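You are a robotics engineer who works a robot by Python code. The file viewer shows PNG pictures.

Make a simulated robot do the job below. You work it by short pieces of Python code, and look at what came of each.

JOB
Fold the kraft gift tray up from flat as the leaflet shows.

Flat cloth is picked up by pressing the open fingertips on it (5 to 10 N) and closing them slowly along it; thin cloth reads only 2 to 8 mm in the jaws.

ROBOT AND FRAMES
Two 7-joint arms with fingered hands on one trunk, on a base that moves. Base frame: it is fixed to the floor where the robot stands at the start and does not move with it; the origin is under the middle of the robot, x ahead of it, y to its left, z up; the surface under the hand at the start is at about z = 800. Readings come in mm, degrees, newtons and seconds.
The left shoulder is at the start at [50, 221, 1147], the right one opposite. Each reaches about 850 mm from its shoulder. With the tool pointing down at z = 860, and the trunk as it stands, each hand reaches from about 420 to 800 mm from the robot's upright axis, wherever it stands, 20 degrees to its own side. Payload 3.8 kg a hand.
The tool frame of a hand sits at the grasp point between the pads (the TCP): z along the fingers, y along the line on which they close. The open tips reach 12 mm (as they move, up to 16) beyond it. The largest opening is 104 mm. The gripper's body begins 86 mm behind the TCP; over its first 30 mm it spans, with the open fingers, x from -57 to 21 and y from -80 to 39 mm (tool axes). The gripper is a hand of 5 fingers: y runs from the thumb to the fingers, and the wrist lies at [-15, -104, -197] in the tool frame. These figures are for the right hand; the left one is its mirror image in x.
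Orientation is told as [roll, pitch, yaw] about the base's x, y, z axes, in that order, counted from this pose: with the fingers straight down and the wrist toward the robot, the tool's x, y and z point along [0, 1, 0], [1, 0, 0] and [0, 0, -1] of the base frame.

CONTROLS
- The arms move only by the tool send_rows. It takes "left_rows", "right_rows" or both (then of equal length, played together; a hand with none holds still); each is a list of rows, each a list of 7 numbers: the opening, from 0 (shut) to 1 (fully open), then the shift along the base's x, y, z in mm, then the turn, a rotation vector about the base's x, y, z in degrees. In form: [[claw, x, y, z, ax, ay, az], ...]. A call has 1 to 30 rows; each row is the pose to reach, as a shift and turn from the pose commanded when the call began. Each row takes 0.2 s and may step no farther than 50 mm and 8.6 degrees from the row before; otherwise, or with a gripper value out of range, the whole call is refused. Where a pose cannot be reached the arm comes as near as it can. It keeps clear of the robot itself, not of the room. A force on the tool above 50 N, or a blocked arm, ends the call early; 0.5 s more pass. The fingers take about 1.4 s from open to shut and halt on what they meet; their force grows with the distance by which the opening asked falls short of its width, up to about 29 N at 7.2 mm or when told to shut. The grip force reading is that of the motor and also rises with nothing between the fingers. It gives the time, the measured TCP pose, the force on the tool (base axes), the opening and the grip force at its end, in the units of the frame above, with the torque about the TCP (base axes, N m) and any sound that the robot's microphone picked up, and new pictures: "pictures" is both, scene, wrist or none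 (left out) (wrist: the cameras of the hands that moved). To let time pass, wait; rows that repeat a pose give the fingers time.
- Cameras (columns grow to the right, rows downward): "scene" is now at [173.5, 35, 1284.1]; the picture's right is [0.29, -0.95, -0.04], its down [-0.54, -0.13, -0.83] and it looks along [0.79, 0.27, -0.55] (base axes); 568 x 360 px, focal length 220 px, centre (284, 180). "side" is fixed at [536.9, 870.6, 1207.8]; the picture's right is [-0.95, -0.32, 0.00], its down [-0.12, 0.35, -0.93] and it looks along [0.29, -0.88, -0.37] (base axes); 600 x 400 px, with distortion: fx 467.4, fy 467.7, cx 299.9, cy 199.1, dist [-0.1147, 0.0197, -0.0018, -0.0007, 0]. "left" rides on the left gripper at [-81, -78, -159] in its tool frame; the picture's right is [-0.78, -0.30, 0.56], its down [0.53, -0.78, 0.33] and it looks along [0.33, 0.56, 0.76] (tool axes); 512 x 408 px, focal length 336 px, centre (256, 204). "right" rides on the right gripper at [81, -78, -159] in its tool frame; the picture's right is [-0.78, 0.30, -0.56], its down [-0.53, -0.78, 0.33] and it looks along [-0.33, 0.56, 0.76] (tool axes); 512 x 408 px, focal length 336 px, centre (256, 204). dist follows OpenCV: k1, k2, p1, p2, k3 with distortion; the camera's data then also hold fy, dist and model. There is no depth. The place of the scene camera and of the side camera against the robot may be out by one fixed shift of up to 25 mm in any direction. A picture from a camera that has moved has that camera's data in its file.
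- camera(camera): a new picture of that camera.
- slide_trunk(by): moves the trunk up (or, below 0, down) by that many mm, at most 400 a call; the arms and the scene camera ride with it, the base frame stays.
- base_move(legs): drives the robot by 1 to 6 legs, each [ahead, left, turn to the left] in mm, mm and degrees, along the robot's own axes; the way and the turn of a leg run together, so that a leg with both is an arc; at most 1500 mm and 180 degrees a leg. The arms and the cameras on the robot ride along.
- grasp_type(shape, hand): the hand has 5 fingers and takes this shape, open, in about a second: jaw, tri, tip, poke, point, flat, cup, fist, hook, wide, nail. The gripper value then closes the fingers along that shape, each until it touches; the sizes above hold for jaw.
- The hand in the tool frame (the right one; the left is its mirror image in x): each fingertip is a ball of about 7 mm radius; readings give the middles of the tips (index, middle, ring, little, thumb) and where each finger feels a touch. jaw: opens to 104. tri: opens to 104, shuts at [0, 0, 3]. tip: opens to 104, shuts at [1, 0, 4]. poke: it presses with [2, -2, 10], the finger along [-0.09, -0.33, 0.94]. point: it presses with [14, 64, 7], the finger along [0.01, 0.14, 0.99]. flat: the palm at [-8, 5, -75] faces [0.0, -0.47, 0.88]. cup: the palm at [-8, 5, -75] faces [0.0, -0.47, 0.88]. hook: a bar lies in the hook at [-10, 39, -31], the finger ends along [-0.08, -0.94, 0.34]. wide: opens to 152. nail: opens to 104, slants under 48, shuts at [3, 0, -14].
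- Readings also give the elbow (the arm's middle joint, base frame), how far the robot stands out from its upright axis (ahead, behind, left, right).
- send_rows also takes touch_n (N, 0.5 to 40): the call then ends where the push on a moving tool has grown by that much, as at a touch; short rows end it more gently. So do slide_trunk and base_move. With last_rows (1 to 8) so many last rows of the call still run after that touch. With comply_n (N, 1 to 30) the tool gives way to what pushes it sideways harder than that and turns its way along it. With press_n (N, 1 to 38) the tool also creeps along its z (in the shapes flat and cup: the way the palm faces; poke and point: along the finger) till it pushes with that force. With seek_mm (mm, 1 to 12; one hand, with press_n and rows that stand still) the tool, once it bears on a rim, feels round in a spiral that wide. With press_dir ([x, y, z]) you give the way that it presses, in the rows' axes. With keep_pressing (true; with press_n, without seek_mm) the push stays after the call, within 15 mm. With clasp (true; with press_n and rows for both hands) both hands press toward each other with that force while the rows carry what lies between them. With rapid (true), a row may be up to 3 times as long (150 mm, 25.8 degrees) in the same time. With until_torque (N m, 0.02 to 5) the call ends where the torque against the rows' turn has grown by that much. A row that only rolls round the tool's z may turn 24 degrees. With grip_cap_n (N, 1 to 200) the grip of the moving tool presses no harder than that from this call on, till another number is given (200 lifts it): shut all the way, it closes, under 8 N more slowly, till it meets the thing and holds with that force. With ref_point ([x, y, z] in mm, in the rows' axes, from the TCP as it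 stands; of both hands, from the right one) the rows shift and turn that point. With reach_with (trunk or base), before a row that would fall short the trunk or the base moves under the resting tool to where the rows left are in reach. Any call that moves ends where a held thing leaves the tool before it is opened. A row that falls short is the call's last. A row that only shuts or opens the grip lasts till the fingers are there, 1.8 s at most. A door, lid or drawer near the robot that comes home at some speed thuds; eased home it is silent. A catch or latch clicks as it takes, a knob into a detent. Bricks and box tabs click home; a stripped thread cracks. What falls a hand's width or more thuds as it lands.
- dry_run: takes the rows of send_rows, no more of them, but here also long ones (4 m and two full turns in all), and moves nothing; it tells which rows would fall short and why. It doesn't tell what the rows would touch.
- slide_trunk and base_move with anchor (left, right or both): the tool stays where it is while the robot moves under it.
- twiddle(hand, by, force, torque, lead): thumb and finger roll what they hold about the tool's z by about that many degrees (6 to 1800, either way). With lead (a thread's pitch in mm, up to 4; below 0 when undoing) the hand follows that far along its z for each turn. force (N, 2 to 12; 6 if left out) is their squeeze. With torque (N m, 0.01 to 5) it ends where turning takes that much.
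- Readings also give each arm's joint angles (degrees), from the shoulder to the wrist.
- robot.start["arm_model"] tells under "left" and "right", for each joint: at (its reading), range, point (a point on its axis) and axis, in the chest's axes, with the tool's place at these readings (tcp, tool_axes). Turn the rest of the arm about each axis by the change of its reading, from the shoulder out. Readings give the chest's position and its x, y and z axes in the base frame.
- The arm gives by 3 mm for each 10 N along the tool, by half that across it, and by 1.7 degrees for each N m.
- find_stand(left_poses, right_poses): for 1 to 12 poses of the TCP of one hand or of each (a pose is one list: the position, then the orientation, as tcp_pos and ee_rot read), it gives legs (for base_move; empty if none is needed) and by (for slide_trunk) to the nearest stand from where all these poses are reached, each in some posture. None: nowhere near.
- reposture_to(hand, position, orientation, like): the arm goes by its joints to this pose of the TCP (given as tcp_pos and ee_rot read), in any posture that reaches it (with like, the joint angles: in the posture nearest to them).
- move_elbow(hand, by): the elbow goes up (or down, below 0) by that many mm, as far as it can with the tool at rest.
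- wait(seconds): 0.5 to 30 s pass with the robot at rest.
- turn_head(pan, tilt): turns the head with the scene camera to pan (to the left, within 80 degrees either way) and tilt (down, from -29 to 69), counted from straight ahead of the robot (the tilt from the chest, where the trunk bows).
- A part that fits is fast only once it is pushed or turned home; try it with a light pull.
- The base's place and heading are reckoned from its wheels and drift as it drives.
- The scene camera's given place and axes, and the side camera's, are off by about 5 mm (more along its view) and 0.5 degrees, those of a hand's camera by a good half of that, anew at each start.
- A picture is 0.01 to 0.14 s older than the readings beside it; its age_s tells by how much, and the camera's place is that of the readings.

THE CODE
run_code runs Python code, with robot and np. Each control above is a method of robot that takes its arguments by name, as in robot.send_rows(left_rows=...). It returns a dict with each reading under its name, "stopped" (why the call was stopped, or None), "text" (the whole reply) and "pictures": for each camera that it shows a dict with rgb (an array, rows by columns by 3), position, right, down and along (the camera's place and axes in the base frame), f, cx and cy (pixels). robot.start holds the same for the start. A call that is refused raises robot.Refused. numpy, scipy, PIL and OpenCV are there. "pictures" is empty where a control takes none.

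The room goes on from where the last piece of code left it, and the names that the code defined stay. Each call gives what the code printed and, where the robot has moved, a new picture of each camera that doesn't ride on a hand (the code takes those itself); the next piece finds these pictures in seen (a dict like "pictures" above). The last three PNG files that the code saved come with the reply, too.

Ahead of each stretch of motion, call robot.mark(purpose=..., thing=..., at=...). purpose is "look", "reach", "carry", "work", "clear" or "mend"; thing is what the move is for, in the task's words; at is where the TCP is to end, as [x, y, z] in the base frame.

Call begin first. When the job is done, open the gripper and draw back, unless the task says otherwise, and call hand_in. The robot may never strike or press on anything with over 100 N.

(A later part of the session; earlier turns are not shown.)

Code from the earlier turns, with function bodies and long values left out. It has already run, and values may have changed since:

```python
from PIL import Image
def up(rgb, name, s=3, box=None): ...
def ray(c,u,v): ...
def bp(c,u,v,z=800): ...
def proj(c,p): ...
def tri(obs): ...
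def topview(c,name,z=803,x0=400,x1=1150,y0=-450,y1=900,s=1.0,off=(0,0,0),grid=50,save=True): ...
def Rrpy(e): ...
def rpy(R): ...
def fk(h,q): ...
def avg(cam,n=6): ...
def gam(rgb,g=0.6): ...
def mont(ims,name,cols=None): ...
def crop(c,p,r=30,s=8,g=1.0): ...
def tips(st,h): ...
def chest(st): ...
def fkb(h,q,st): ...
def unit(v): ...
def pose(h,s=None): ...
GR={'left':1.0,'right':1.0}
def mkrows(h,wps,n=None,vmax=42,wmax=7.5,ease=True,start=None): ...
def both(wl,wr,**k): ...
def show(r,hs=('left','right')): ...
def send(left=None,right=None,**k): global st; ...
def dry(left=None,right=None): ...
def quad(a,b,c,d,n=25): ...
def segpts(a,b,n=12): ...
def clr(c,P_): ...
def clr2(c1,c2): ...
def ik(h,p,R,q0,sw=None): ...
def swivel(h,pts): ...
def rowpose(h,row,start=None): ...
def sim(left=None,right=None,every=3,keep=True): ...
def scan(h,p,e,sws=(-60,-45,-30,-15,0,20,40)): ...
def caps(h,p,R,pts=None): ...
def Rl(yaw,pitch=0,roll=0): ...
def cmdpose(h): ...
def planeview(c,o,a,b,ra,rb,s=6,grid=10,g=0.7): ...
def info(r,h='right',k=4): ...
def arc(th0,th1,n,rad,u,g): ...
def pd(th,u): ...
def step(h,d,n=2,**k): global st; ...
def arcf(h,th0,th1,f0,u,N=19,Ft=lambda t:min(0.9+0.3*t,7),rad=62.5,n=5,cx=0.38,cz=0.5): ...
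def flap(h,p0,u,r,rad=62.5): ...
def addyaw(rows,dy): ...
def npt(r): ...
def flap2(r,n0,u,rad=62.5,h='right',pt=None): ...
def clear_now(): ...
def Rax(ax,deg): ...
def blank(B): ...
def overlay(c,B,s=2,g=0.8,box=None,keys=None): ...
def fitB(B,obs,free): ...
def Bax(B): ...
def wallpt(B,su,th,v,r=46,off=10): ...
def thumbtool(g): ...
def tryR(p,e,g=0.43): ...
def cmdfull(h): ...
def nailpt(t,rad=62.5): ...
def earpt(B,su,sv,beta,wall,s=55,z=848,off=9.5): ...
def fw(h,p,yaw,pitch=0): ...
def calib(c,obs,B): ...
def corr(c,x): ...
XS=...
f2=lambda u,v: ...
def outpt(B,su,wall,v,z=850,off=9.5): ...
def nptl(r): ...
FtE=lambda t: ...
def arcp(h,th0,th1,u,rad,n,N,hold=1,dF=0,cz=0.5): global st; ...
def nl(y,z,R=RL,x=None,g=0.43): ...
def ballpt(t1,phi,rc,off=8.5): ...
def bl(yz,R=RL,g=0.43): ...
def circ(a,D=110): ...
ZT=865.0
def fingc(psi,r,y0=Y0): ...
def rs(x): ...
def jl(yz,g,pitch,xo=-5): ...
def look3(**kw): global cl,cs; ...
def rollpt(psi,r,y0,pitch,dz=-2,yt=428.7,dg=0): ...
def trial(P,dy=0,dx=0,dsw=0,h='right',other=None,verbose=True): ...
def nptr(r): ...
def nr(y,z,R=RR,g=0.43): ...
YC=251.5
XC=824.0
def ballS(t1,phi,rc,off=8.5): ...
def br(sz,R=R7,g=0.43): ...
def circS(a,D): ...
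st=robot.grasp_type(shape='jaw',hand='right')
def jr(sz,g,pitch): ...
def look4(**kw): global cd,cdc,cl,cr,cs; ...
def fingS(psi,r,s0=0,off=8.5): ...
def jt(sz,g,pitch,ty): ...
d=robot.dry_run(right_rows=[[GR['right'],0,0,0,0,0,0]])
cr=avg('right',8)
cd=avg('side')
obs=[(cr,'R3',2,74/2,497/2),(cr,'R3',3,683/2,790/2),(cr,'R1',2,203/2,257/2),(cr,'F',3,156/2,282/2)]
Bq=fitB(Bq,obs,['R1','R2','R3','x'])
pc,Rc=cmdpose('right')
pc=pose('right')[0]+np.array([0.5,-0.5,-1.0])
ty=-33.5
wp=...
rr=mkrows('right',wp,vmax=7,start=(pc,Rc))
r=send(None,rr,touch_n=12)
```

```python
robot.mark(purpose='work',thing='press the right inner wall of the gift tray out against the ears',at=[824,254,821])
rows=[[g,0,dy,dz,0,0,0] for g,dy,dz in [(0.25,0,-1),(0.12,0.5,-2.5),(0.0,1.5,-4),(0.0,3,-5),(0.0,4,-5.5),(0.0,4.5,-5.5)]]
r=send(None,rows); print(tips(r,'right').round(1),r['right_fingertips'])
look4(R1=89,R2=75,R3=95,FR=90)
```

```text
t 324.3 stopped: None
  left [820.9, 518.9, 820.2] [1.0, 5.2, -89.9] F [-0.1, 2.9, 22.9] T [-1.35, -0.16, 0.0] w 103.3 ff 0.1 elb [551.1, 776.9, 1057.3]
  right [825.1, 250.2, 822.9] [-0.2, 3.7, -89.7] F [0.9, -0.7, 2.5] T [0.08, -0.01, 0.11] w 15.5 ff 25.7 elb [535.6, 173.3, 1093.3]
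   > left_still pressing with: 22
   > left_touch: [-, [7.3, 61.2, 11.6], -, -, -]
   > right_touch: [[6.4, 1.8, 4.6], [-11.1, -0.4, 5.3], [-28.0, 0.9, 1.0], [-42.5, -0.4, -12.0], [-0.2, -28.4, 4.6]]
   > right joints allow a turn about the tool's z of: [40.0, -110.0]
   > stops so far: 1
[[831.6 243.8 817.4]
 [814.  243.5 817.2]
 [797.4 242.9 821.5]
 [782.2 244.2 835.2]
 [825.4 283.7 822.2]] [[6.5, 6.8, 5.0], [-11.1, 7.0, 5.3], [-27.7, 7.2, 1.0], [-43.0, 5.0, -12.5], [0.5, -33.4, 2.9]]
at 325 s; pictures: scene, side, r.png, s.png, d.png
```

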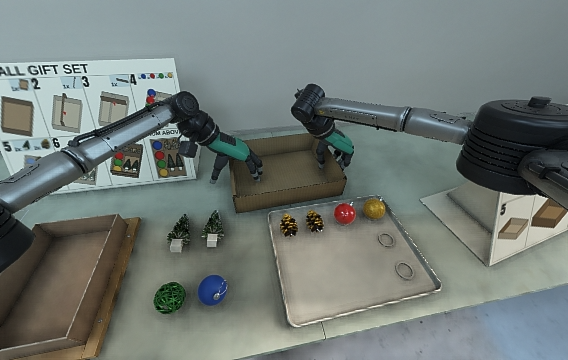

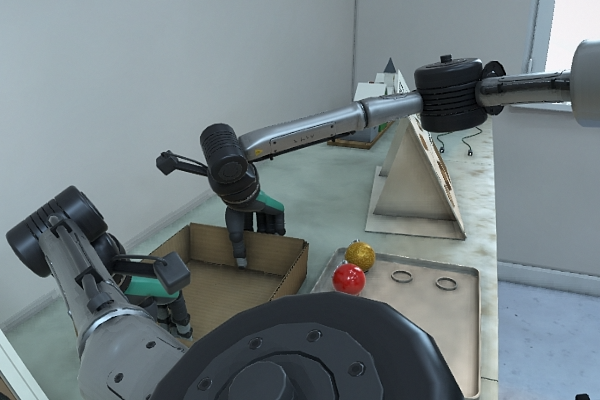

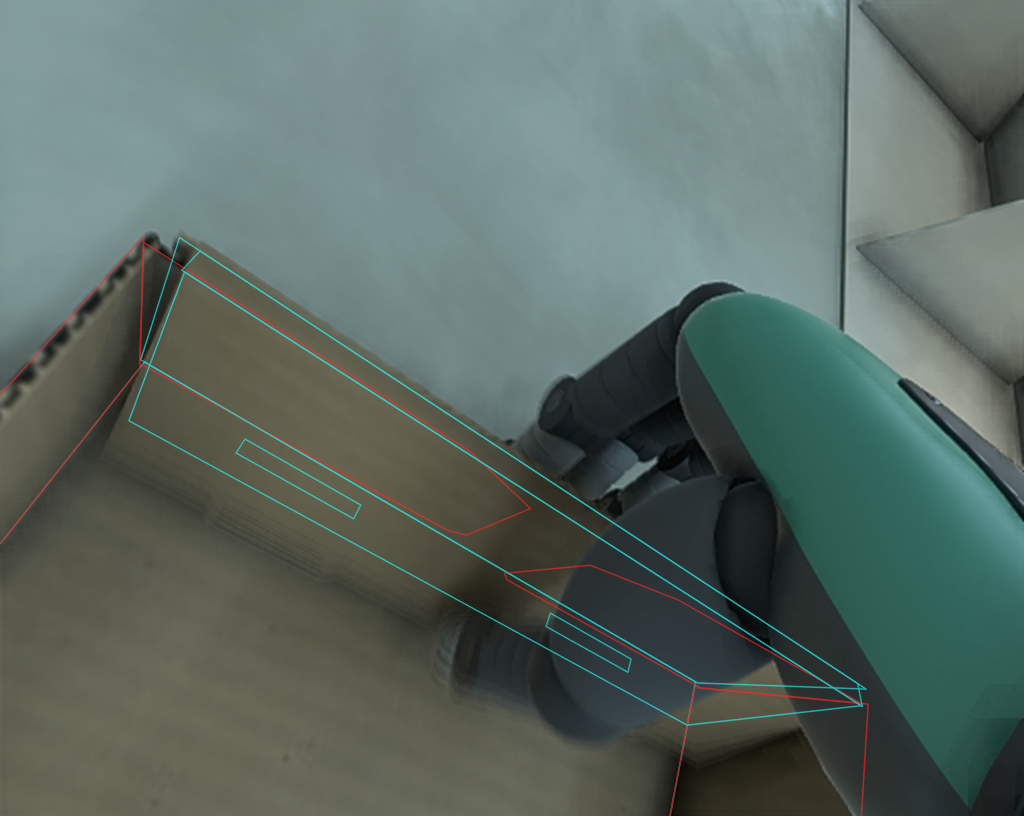

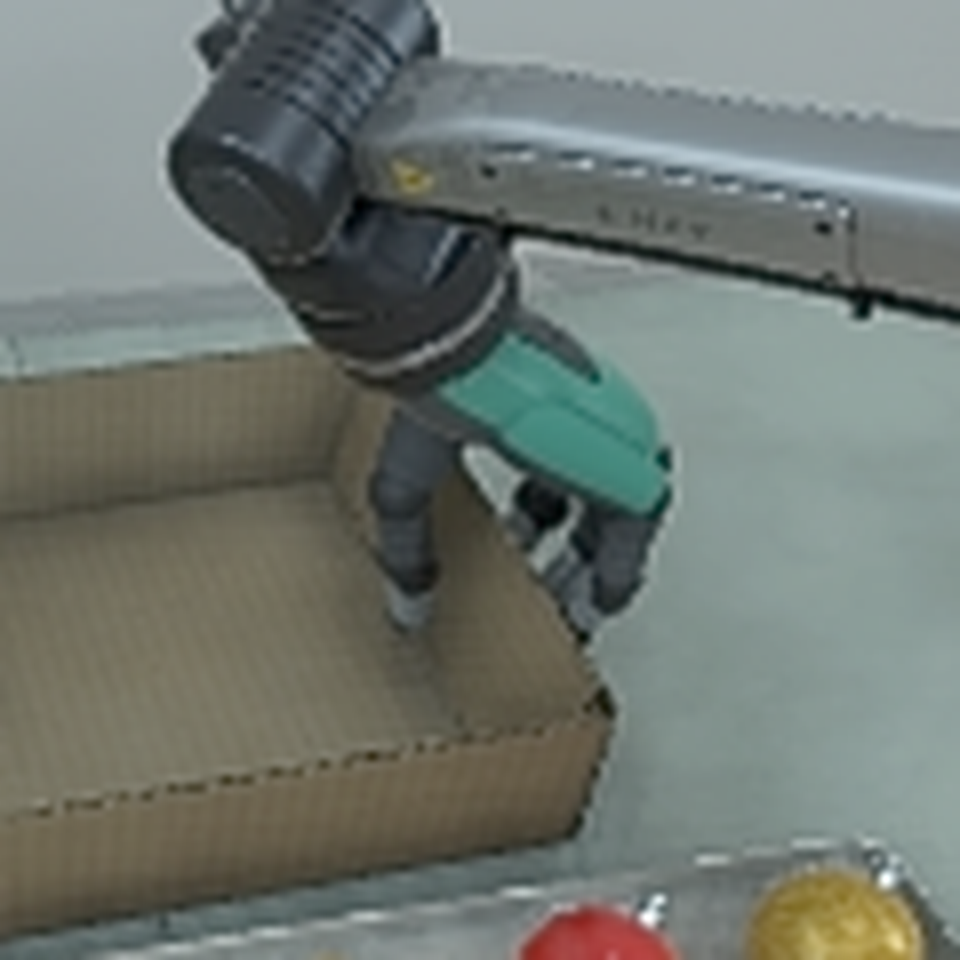

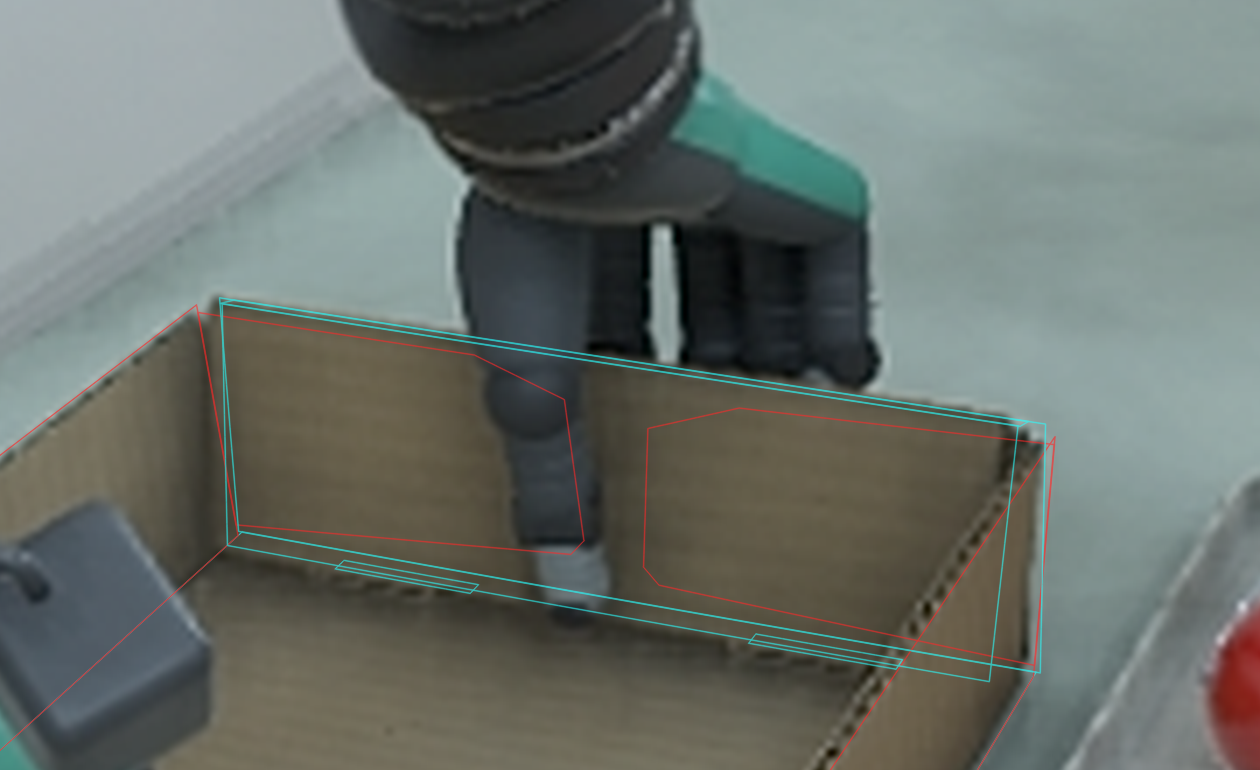

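```python
d=robot.dry_run(right_rows=[[0,0,0,0,0,0,0]]); print(d['text'])
p,R=pose('right'); ref=(tips(st,'right')[0]-p+[0,6,0]); ref[0]=0; ref=ref.round(1).tolist()
rows=[[0.0,0,dy,dz,c,0,0] for dy,dz,c in [(0.3,0.6,1.5),(0.6,1.2,3.2),(0.8,1.2,5),(1,1.2,6.5),(1,1.2,7.5),(1,1.2,7.5)]]
r=send(None,rows,ref_point=ref); print(tips(r,'right').round(1),r['right_fingertips'])
look4(R1=89,R2=75,R3=105,FR=90)
```

```text
every row is in reach
right fingertips at the last pose, as now bent (base frame): [[831.0, 250.0, 819.0], [814.0, 249.0, 818.0], [798.0, 249.0, 824.0], [783.0, 249.0, 836.0], [824.0, 277.0, 821.0]]
t 326.5 stopped: None
  left [820.2, 518.9, 819.3] [1.0, 5.3, -89.9] F [-1.6, 4.9, 21.4] T [-1.3, -0.15, -0.04] w 103.1 ff 0.2 elb [551.1, 776.9, 1057.3]
  right [823.9, 247.4, 820.6] [-0.5, 10.5, -89.8] F [3.3, -5.4, -2.3] T [-0.28, -0.03, 0.12] w 1.9 ff 29.2 elb [529.5, 156.1, 1089.7]
   > left_still pressing with: 22
   > left_touch: [-, [8.0, 60.3, 11.0], -, -, -]
   > right_touch: [[5.8, -0.6, 4.0], [-11.8, -1.1, 4.9], [-26.9, -2.2, 1.1], -, [0.3, -20.0, 2.9]]
   > right joints allow a turn about the tool's z of: [40.0, -100.0]
   > stops so far: 1
[[830.2 245.9 816. ]
 [812.6 244.9 816.5]
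 [797.1 244.7 820.7]
 [782.3 243.1 833. ]
 [823.3 271.4 822.4]] [[6.3, 2.3, 4.2], [-11.3, 3.2, 3.7], [-26.8, 2.6, -0.3], [-41.7, 1.8, -12.6], [-0.5, -23.9, 2.6]]
at 326 s; pictures: scene, side, r.png, s.png, d.png
```

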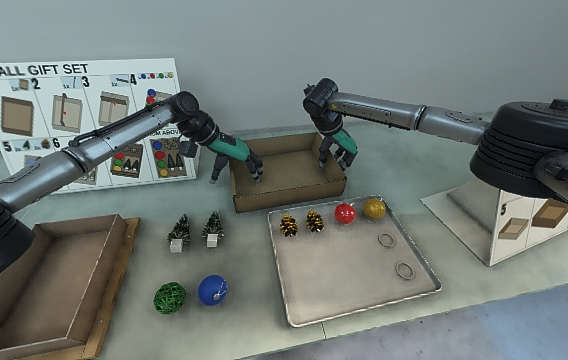

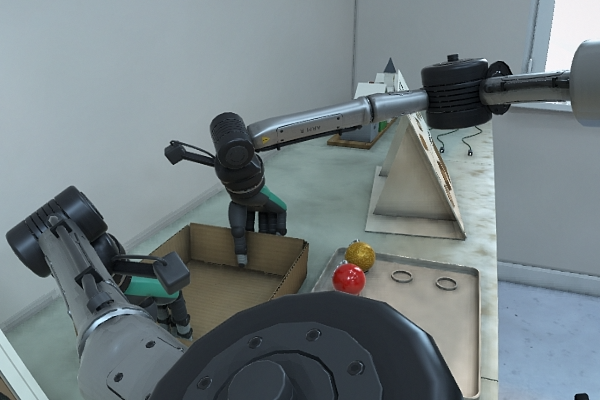

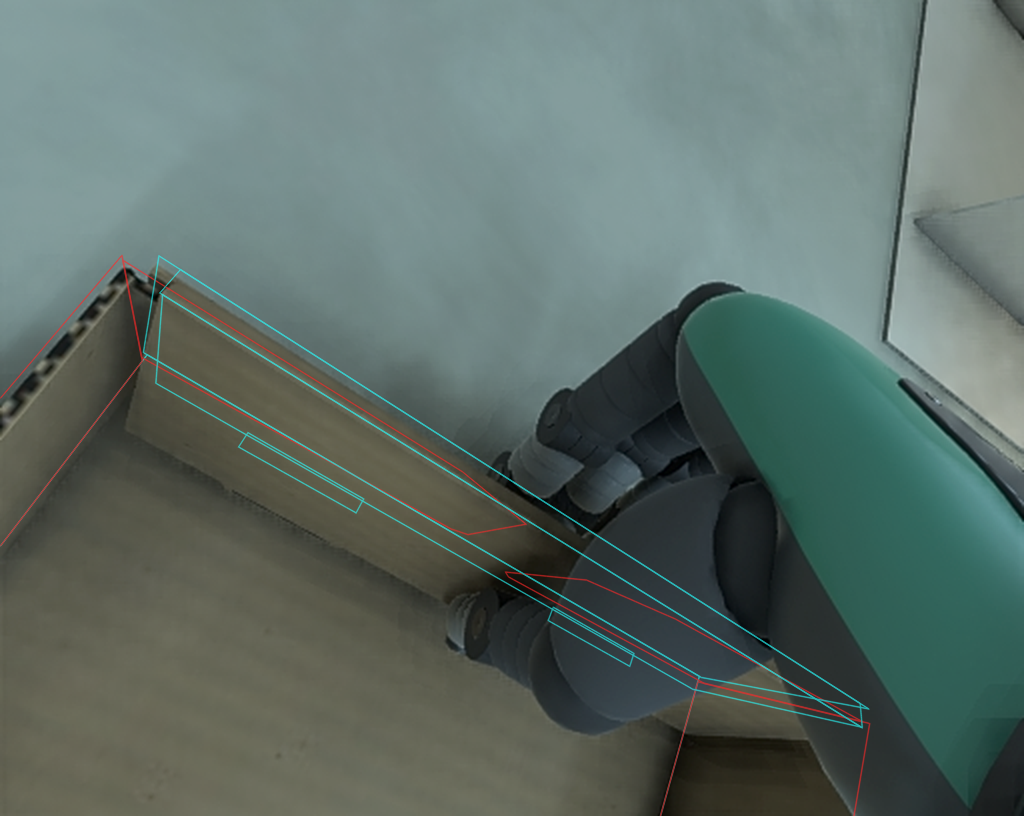

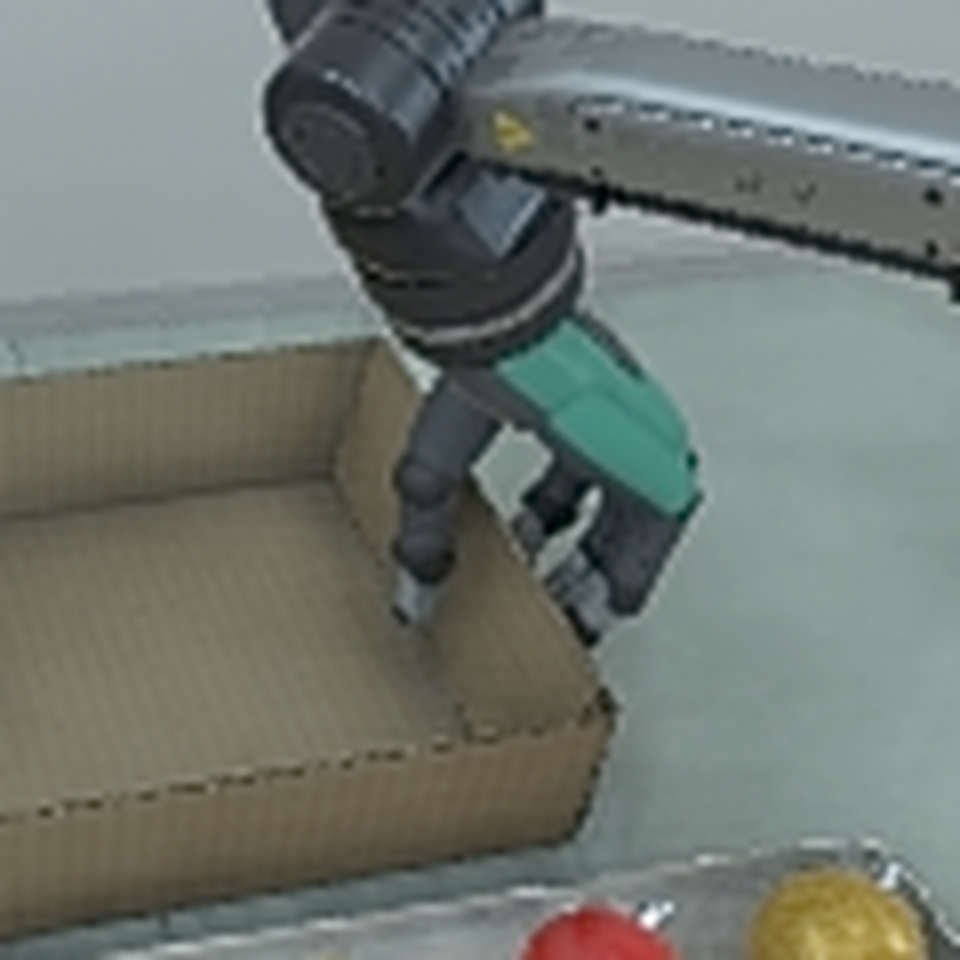

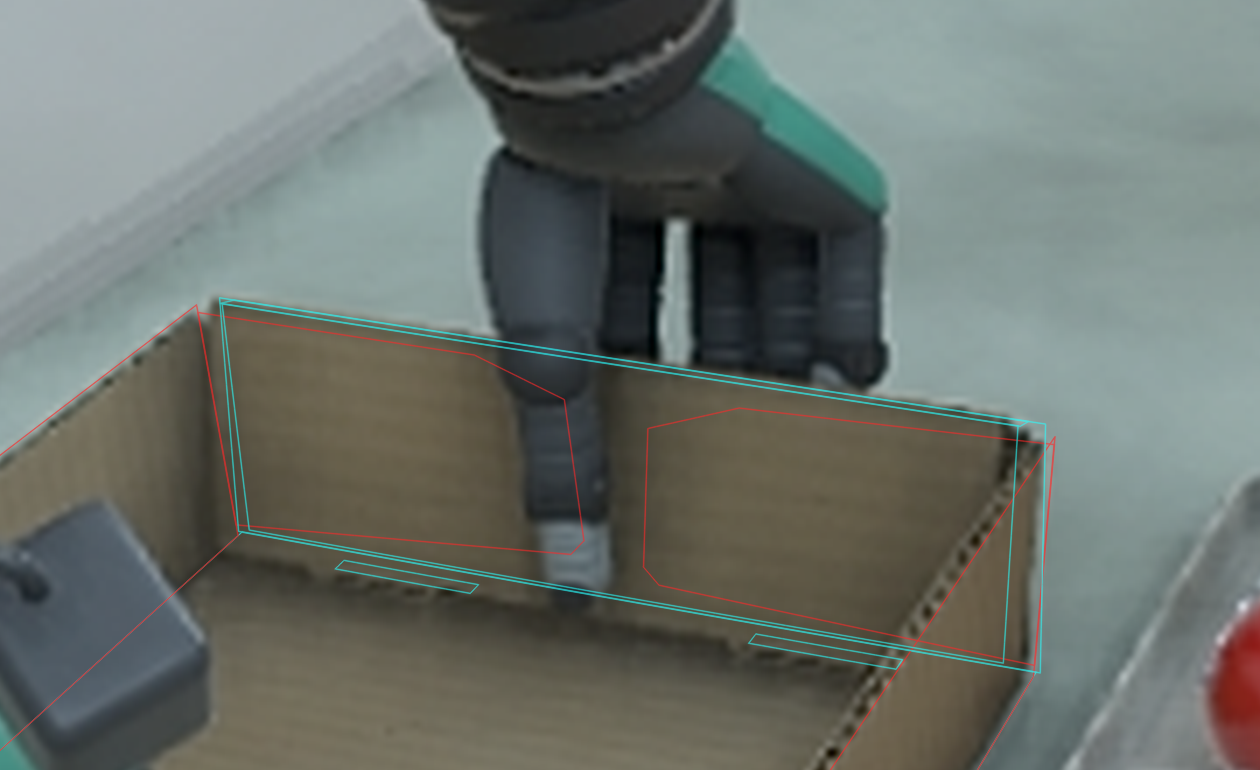

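```python
cr=avg('right',10)
obs=[(cr,'R3',2,125/2,431/2),(cr,'R3',(2,3),440/2,600/2),(cr,'R3',3,690/2,735/2),(cr,'R1',2,156/2,266/2),(cr,'F',3,125/2,268/2),(cr,'F',(2,3),2/2,412/2)]
Bq=fitB(Bq,obs,['R2','R3','x','y'])
Image.fromarray(overlay(cr,Bq,2)).save('r.png'); print(blank(Bq)['R3'].round(1),blank(Bq)['slot1-1'].round(1))
up(gam(cr['rgb'],0.6),'c.png',6,box=(40,115,280,340))
```

```text
{'x': 821.1, 'y': 393.2, 'yaw': 0.5, 'N': 86.2, 'F': 84.8, 'FR': 90, 'FL': 90, 'NR': 92, 'NL': 90, 'L1': 89, 'L2': 90, 'L3': 90, 'R1': 89, 'R2': 60.3, 'R3': 107.2} res [ 0.1  0.3 -0.1  0.2 -0.3  1.8  0.6 -1.2 -0.5  0.4]
[[722.3 256.3 868.3]
 [922.3 258.1 868.3]
 [919.7 272.2 809.5]
 [724.7 270.5 809.5]] [[858.3 257.5 801.5]
 [894.8 257.8 801.5]
 [894.7 262.3 801.5]
 [858.2 262.  801.5]]
at 326 s; pictures: r.png, c.png
```

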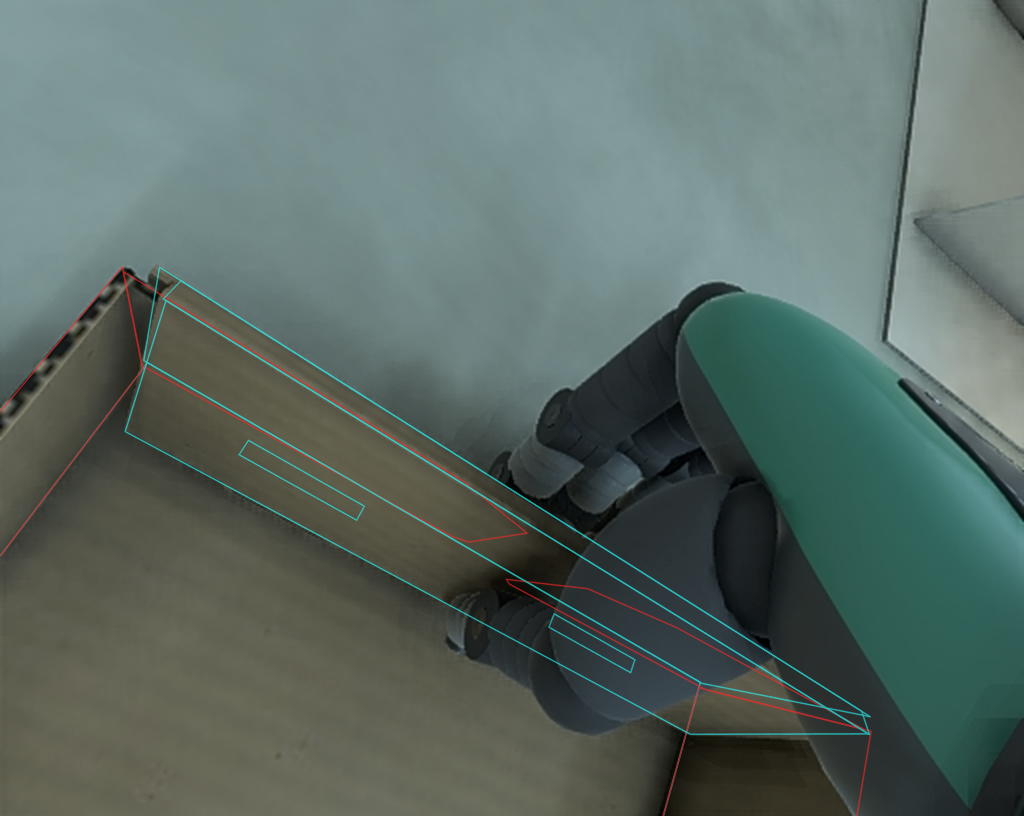

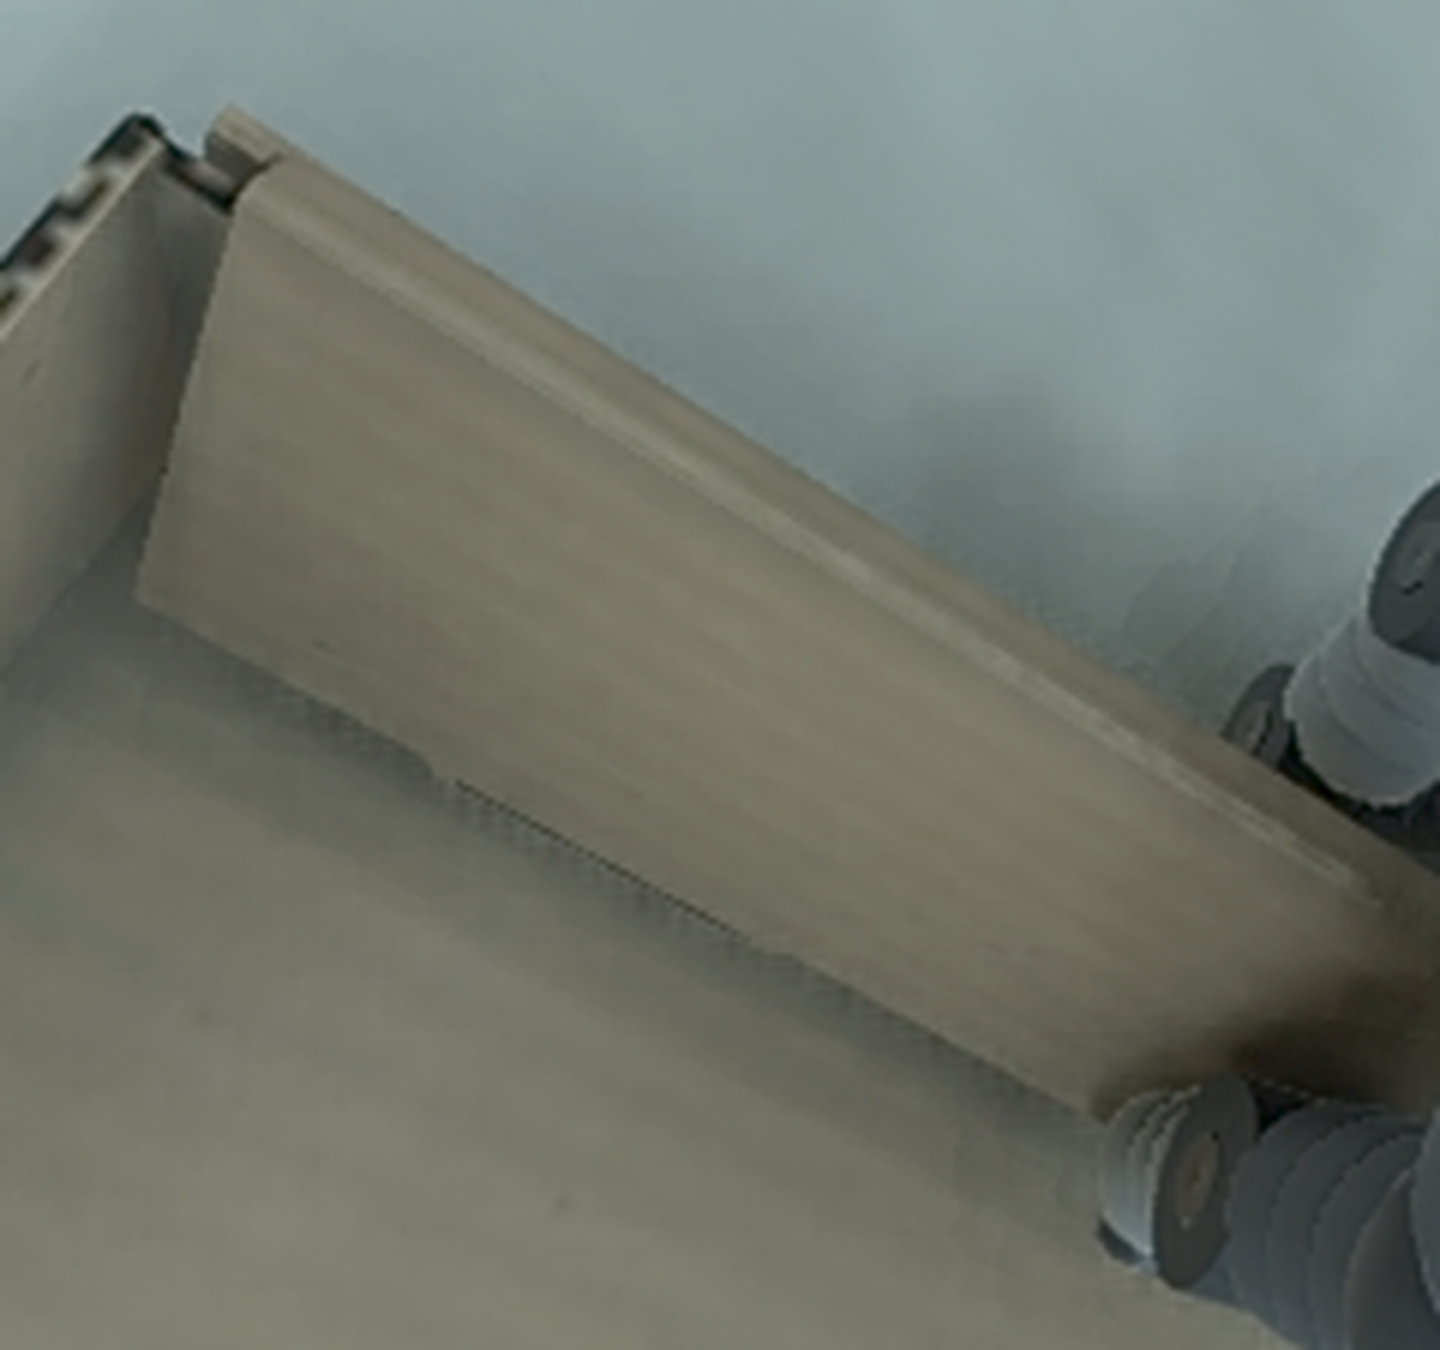

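```python
rows=[[0.0,dx,dy,dz,0,0,0] for dx,dy,dz in [(0.3,-1.5,0),(0.6,-3,0),(0.9,-4.5,0),(1,-6,0),(1,-6,0),(1,-6,0)]]
r=send(None,rows); print(tips(r,'right').round(1),r['right_fingertips'])
look4(R1=89,R2=88,R3=90,FR=90)
up(gam(cr['rgb'],0.6),'d.png',6,box=(40,115,280,340))
```

```text
t 328.6 stopped: None
  left [820.4, 519.4, 819.2] [1.0, 5.2, -89.9] F [-0.4, 4.0, 21.1] T [-1.25, -0.2, -0.04] w 102.4 ff 0.0 elb [551.1, 776.9, 1057.3]
  right [825.1, 246.7, 823.8] [-0.2, 10.5, -89.4] F [0.7, -1.5, -0.6] T [-0.33, 0.01, 0.08] w 1.5 ff 28.5 elb [528.4, 156.9, 1090.9]
   > left_mean force: [-1.22, 4.65, 23.06]
   > left_still pressing with: 22
   > left_touch: [-, [8.3, 62.1, 10.7], -, -, -]
   > right_mean force: [-0.62, -0.55, -0.52]
   > right_touch: [[5.7, -2.7, 5.1], [-11.4, -1.6, 4.8], [-26.5, -3.7, 0.9], -, [-0.9, -19.4, 2.9]]
   > right joints allow a turn about the tool's z of: [40.0, -100.0]
   > stops so far: 1
[[830.5 246.4 820.5]
 [813.8 245.8 819.9]
 [798.6 244.1 823.2]
 [783.5 242.2 836. ]
 [824.5 270.1 825. ]] [[5.4, 1.0, 3.2], [-11.3, 1.5, 3.7], [-26.5, 2.4, 0.3], [-41.7, 1.8, -12.6], [-0.3, -23.2, 3.1]]
at 329 s; pictures: scene, side, r.png, s.png, d.png
```

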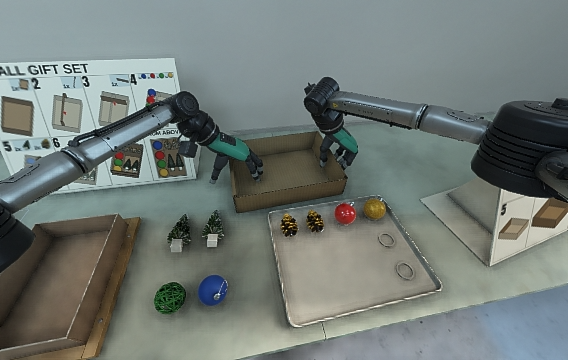

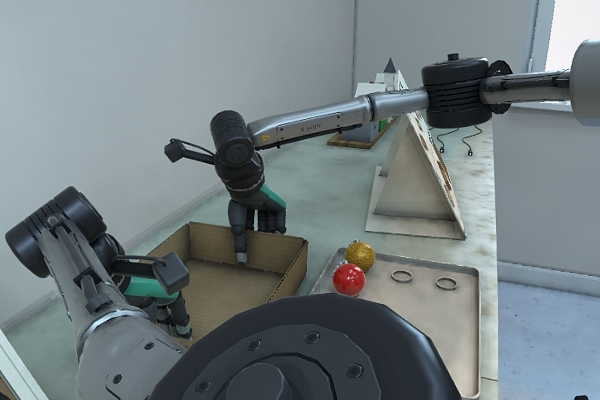

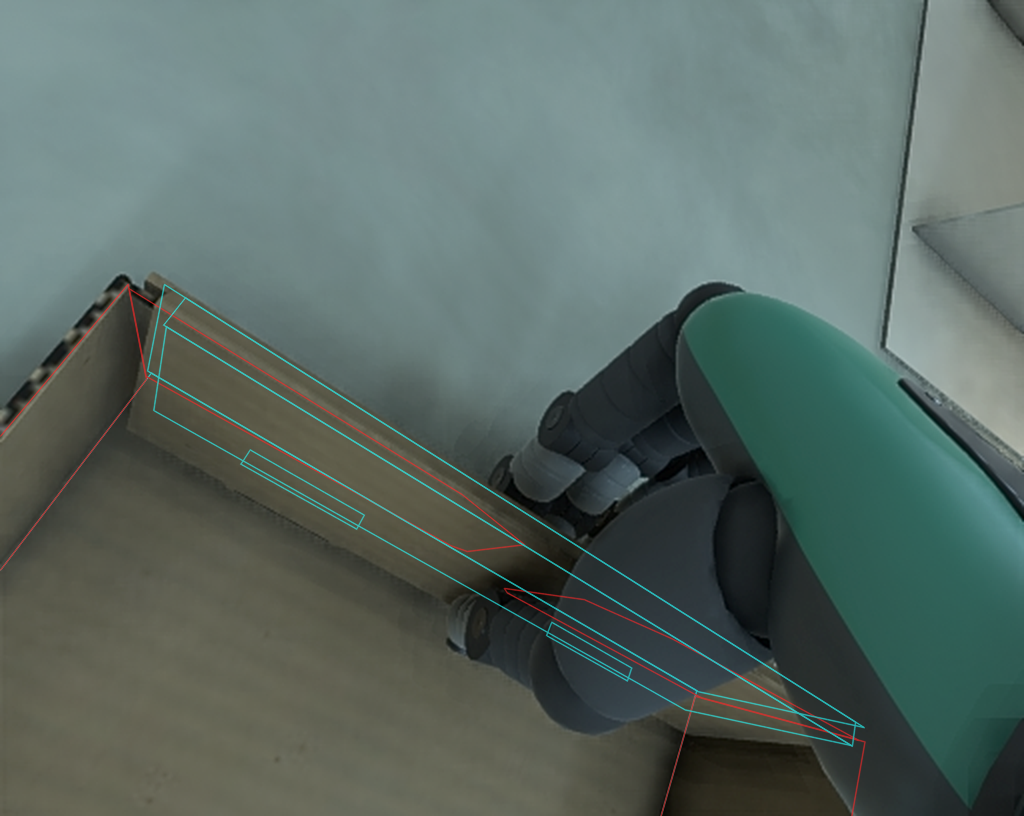

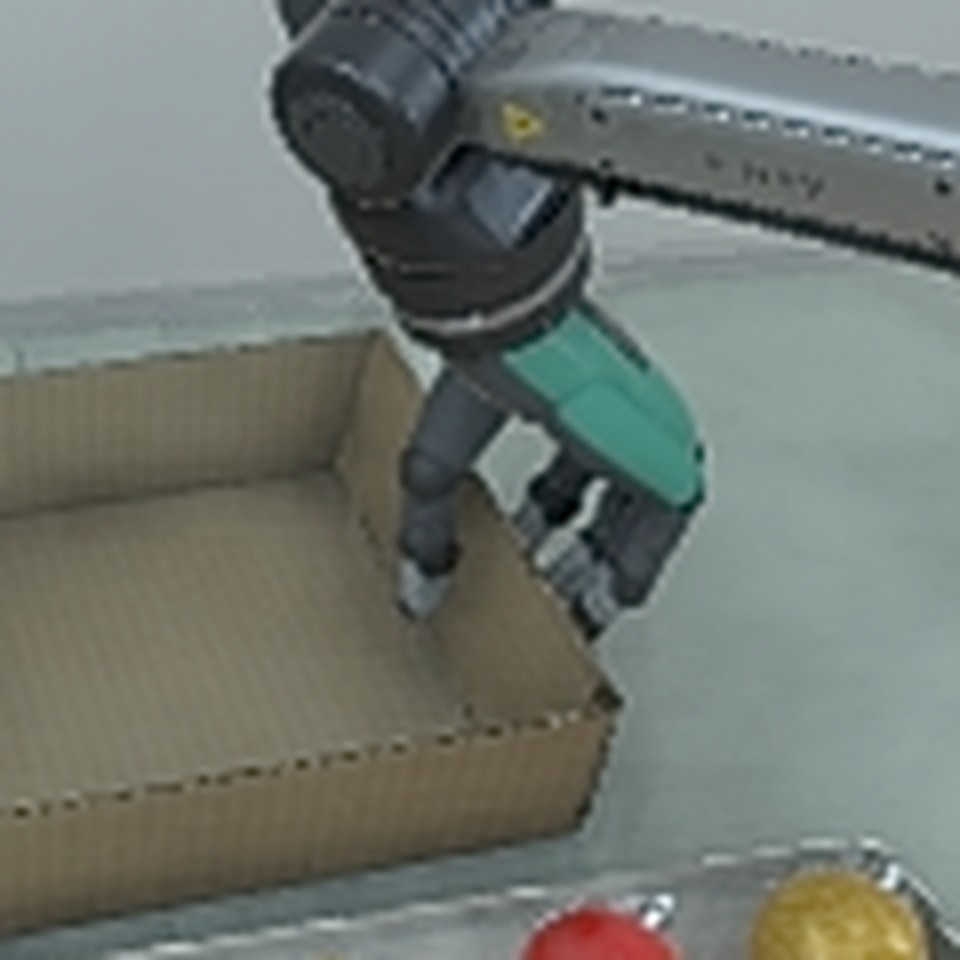

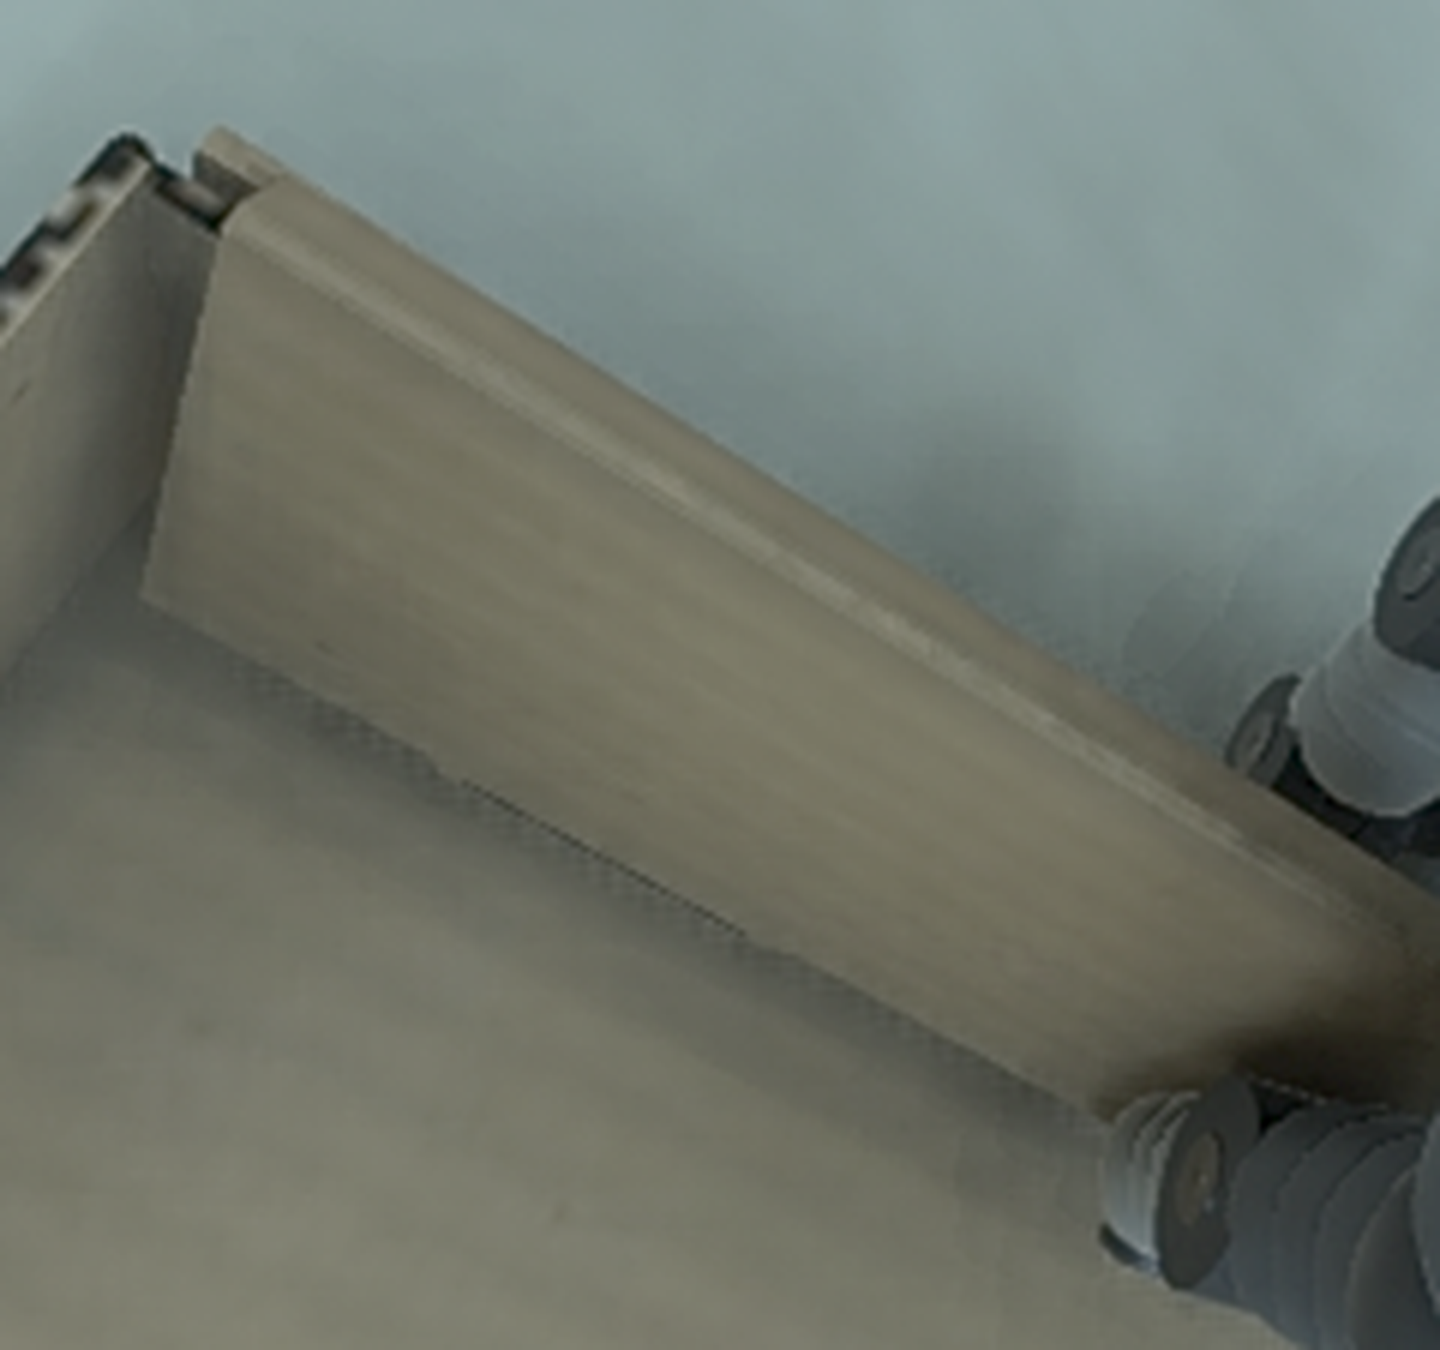

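```python
rows=[[0.0,0,dy,dz,0,0,0] for dy,dz in [(-2,-0.5),(-4,-1),(-6,-1.5),(-8,-1.5),(-9,-1.5),(-9,-1.5)]]
r=send(None,rows); print(tips(r,'right').round(1),r['right_fingertips'])
look4(R1=89,R2=88,R3=90,FR=90)
up(gam(cr['rgb'],0.6),'d.png',6,box=(40,115,280,340))
```

```text
t 330.3 stopped: None
  left [822.1, 516.5, 819.6] [1.0, 5.1, -89.9] F [0.7, 0.2, 20.7] T [-1.37, -0.2, 0.04] w 103.2 ff 0.2 elb [554.8, 776.5, 1058.3]
  right [827.4, 238.9, 822.8] [-0.2, 10.7, -89.4] F [-0.6, 4.3, -1.1] T [-0.25, -0.01, 0.08] w 1.2 ff 28.9 elb [526.1, 150.9, 1090.9]
   > left_still pressing with: 22
   > left_touch: [-, [8.0, 66.7, 9.9], -, -, -]
   > right_touch: [[5.0, -4.3, 4.2], [-12.5, -3.9, 3.5], [-27.9, -3.4, 1.0], -, [-1.8, -20.7, 3.3]]
   > right joints allow a turn about the tool's z of: [40.0, -100.0]
   > stops so far: 1
[[832.6 239.1 820. ]
 [815.3 238.1 820. ]
 [800.1 238.3 821.9]
 [785.8 234.3 835. ]
 [826.8 262.3 824.1]] [[5.2, 0.4, 2.8], [-12.1, 1.2, 2.7], [-27.3, 0.5, 0.9], [-41.7, 1.8, -12.6], [-0.3, -23.2, 3.1]]
at 330 s; pictures: scene, side, r.png, s.png, d.png
```

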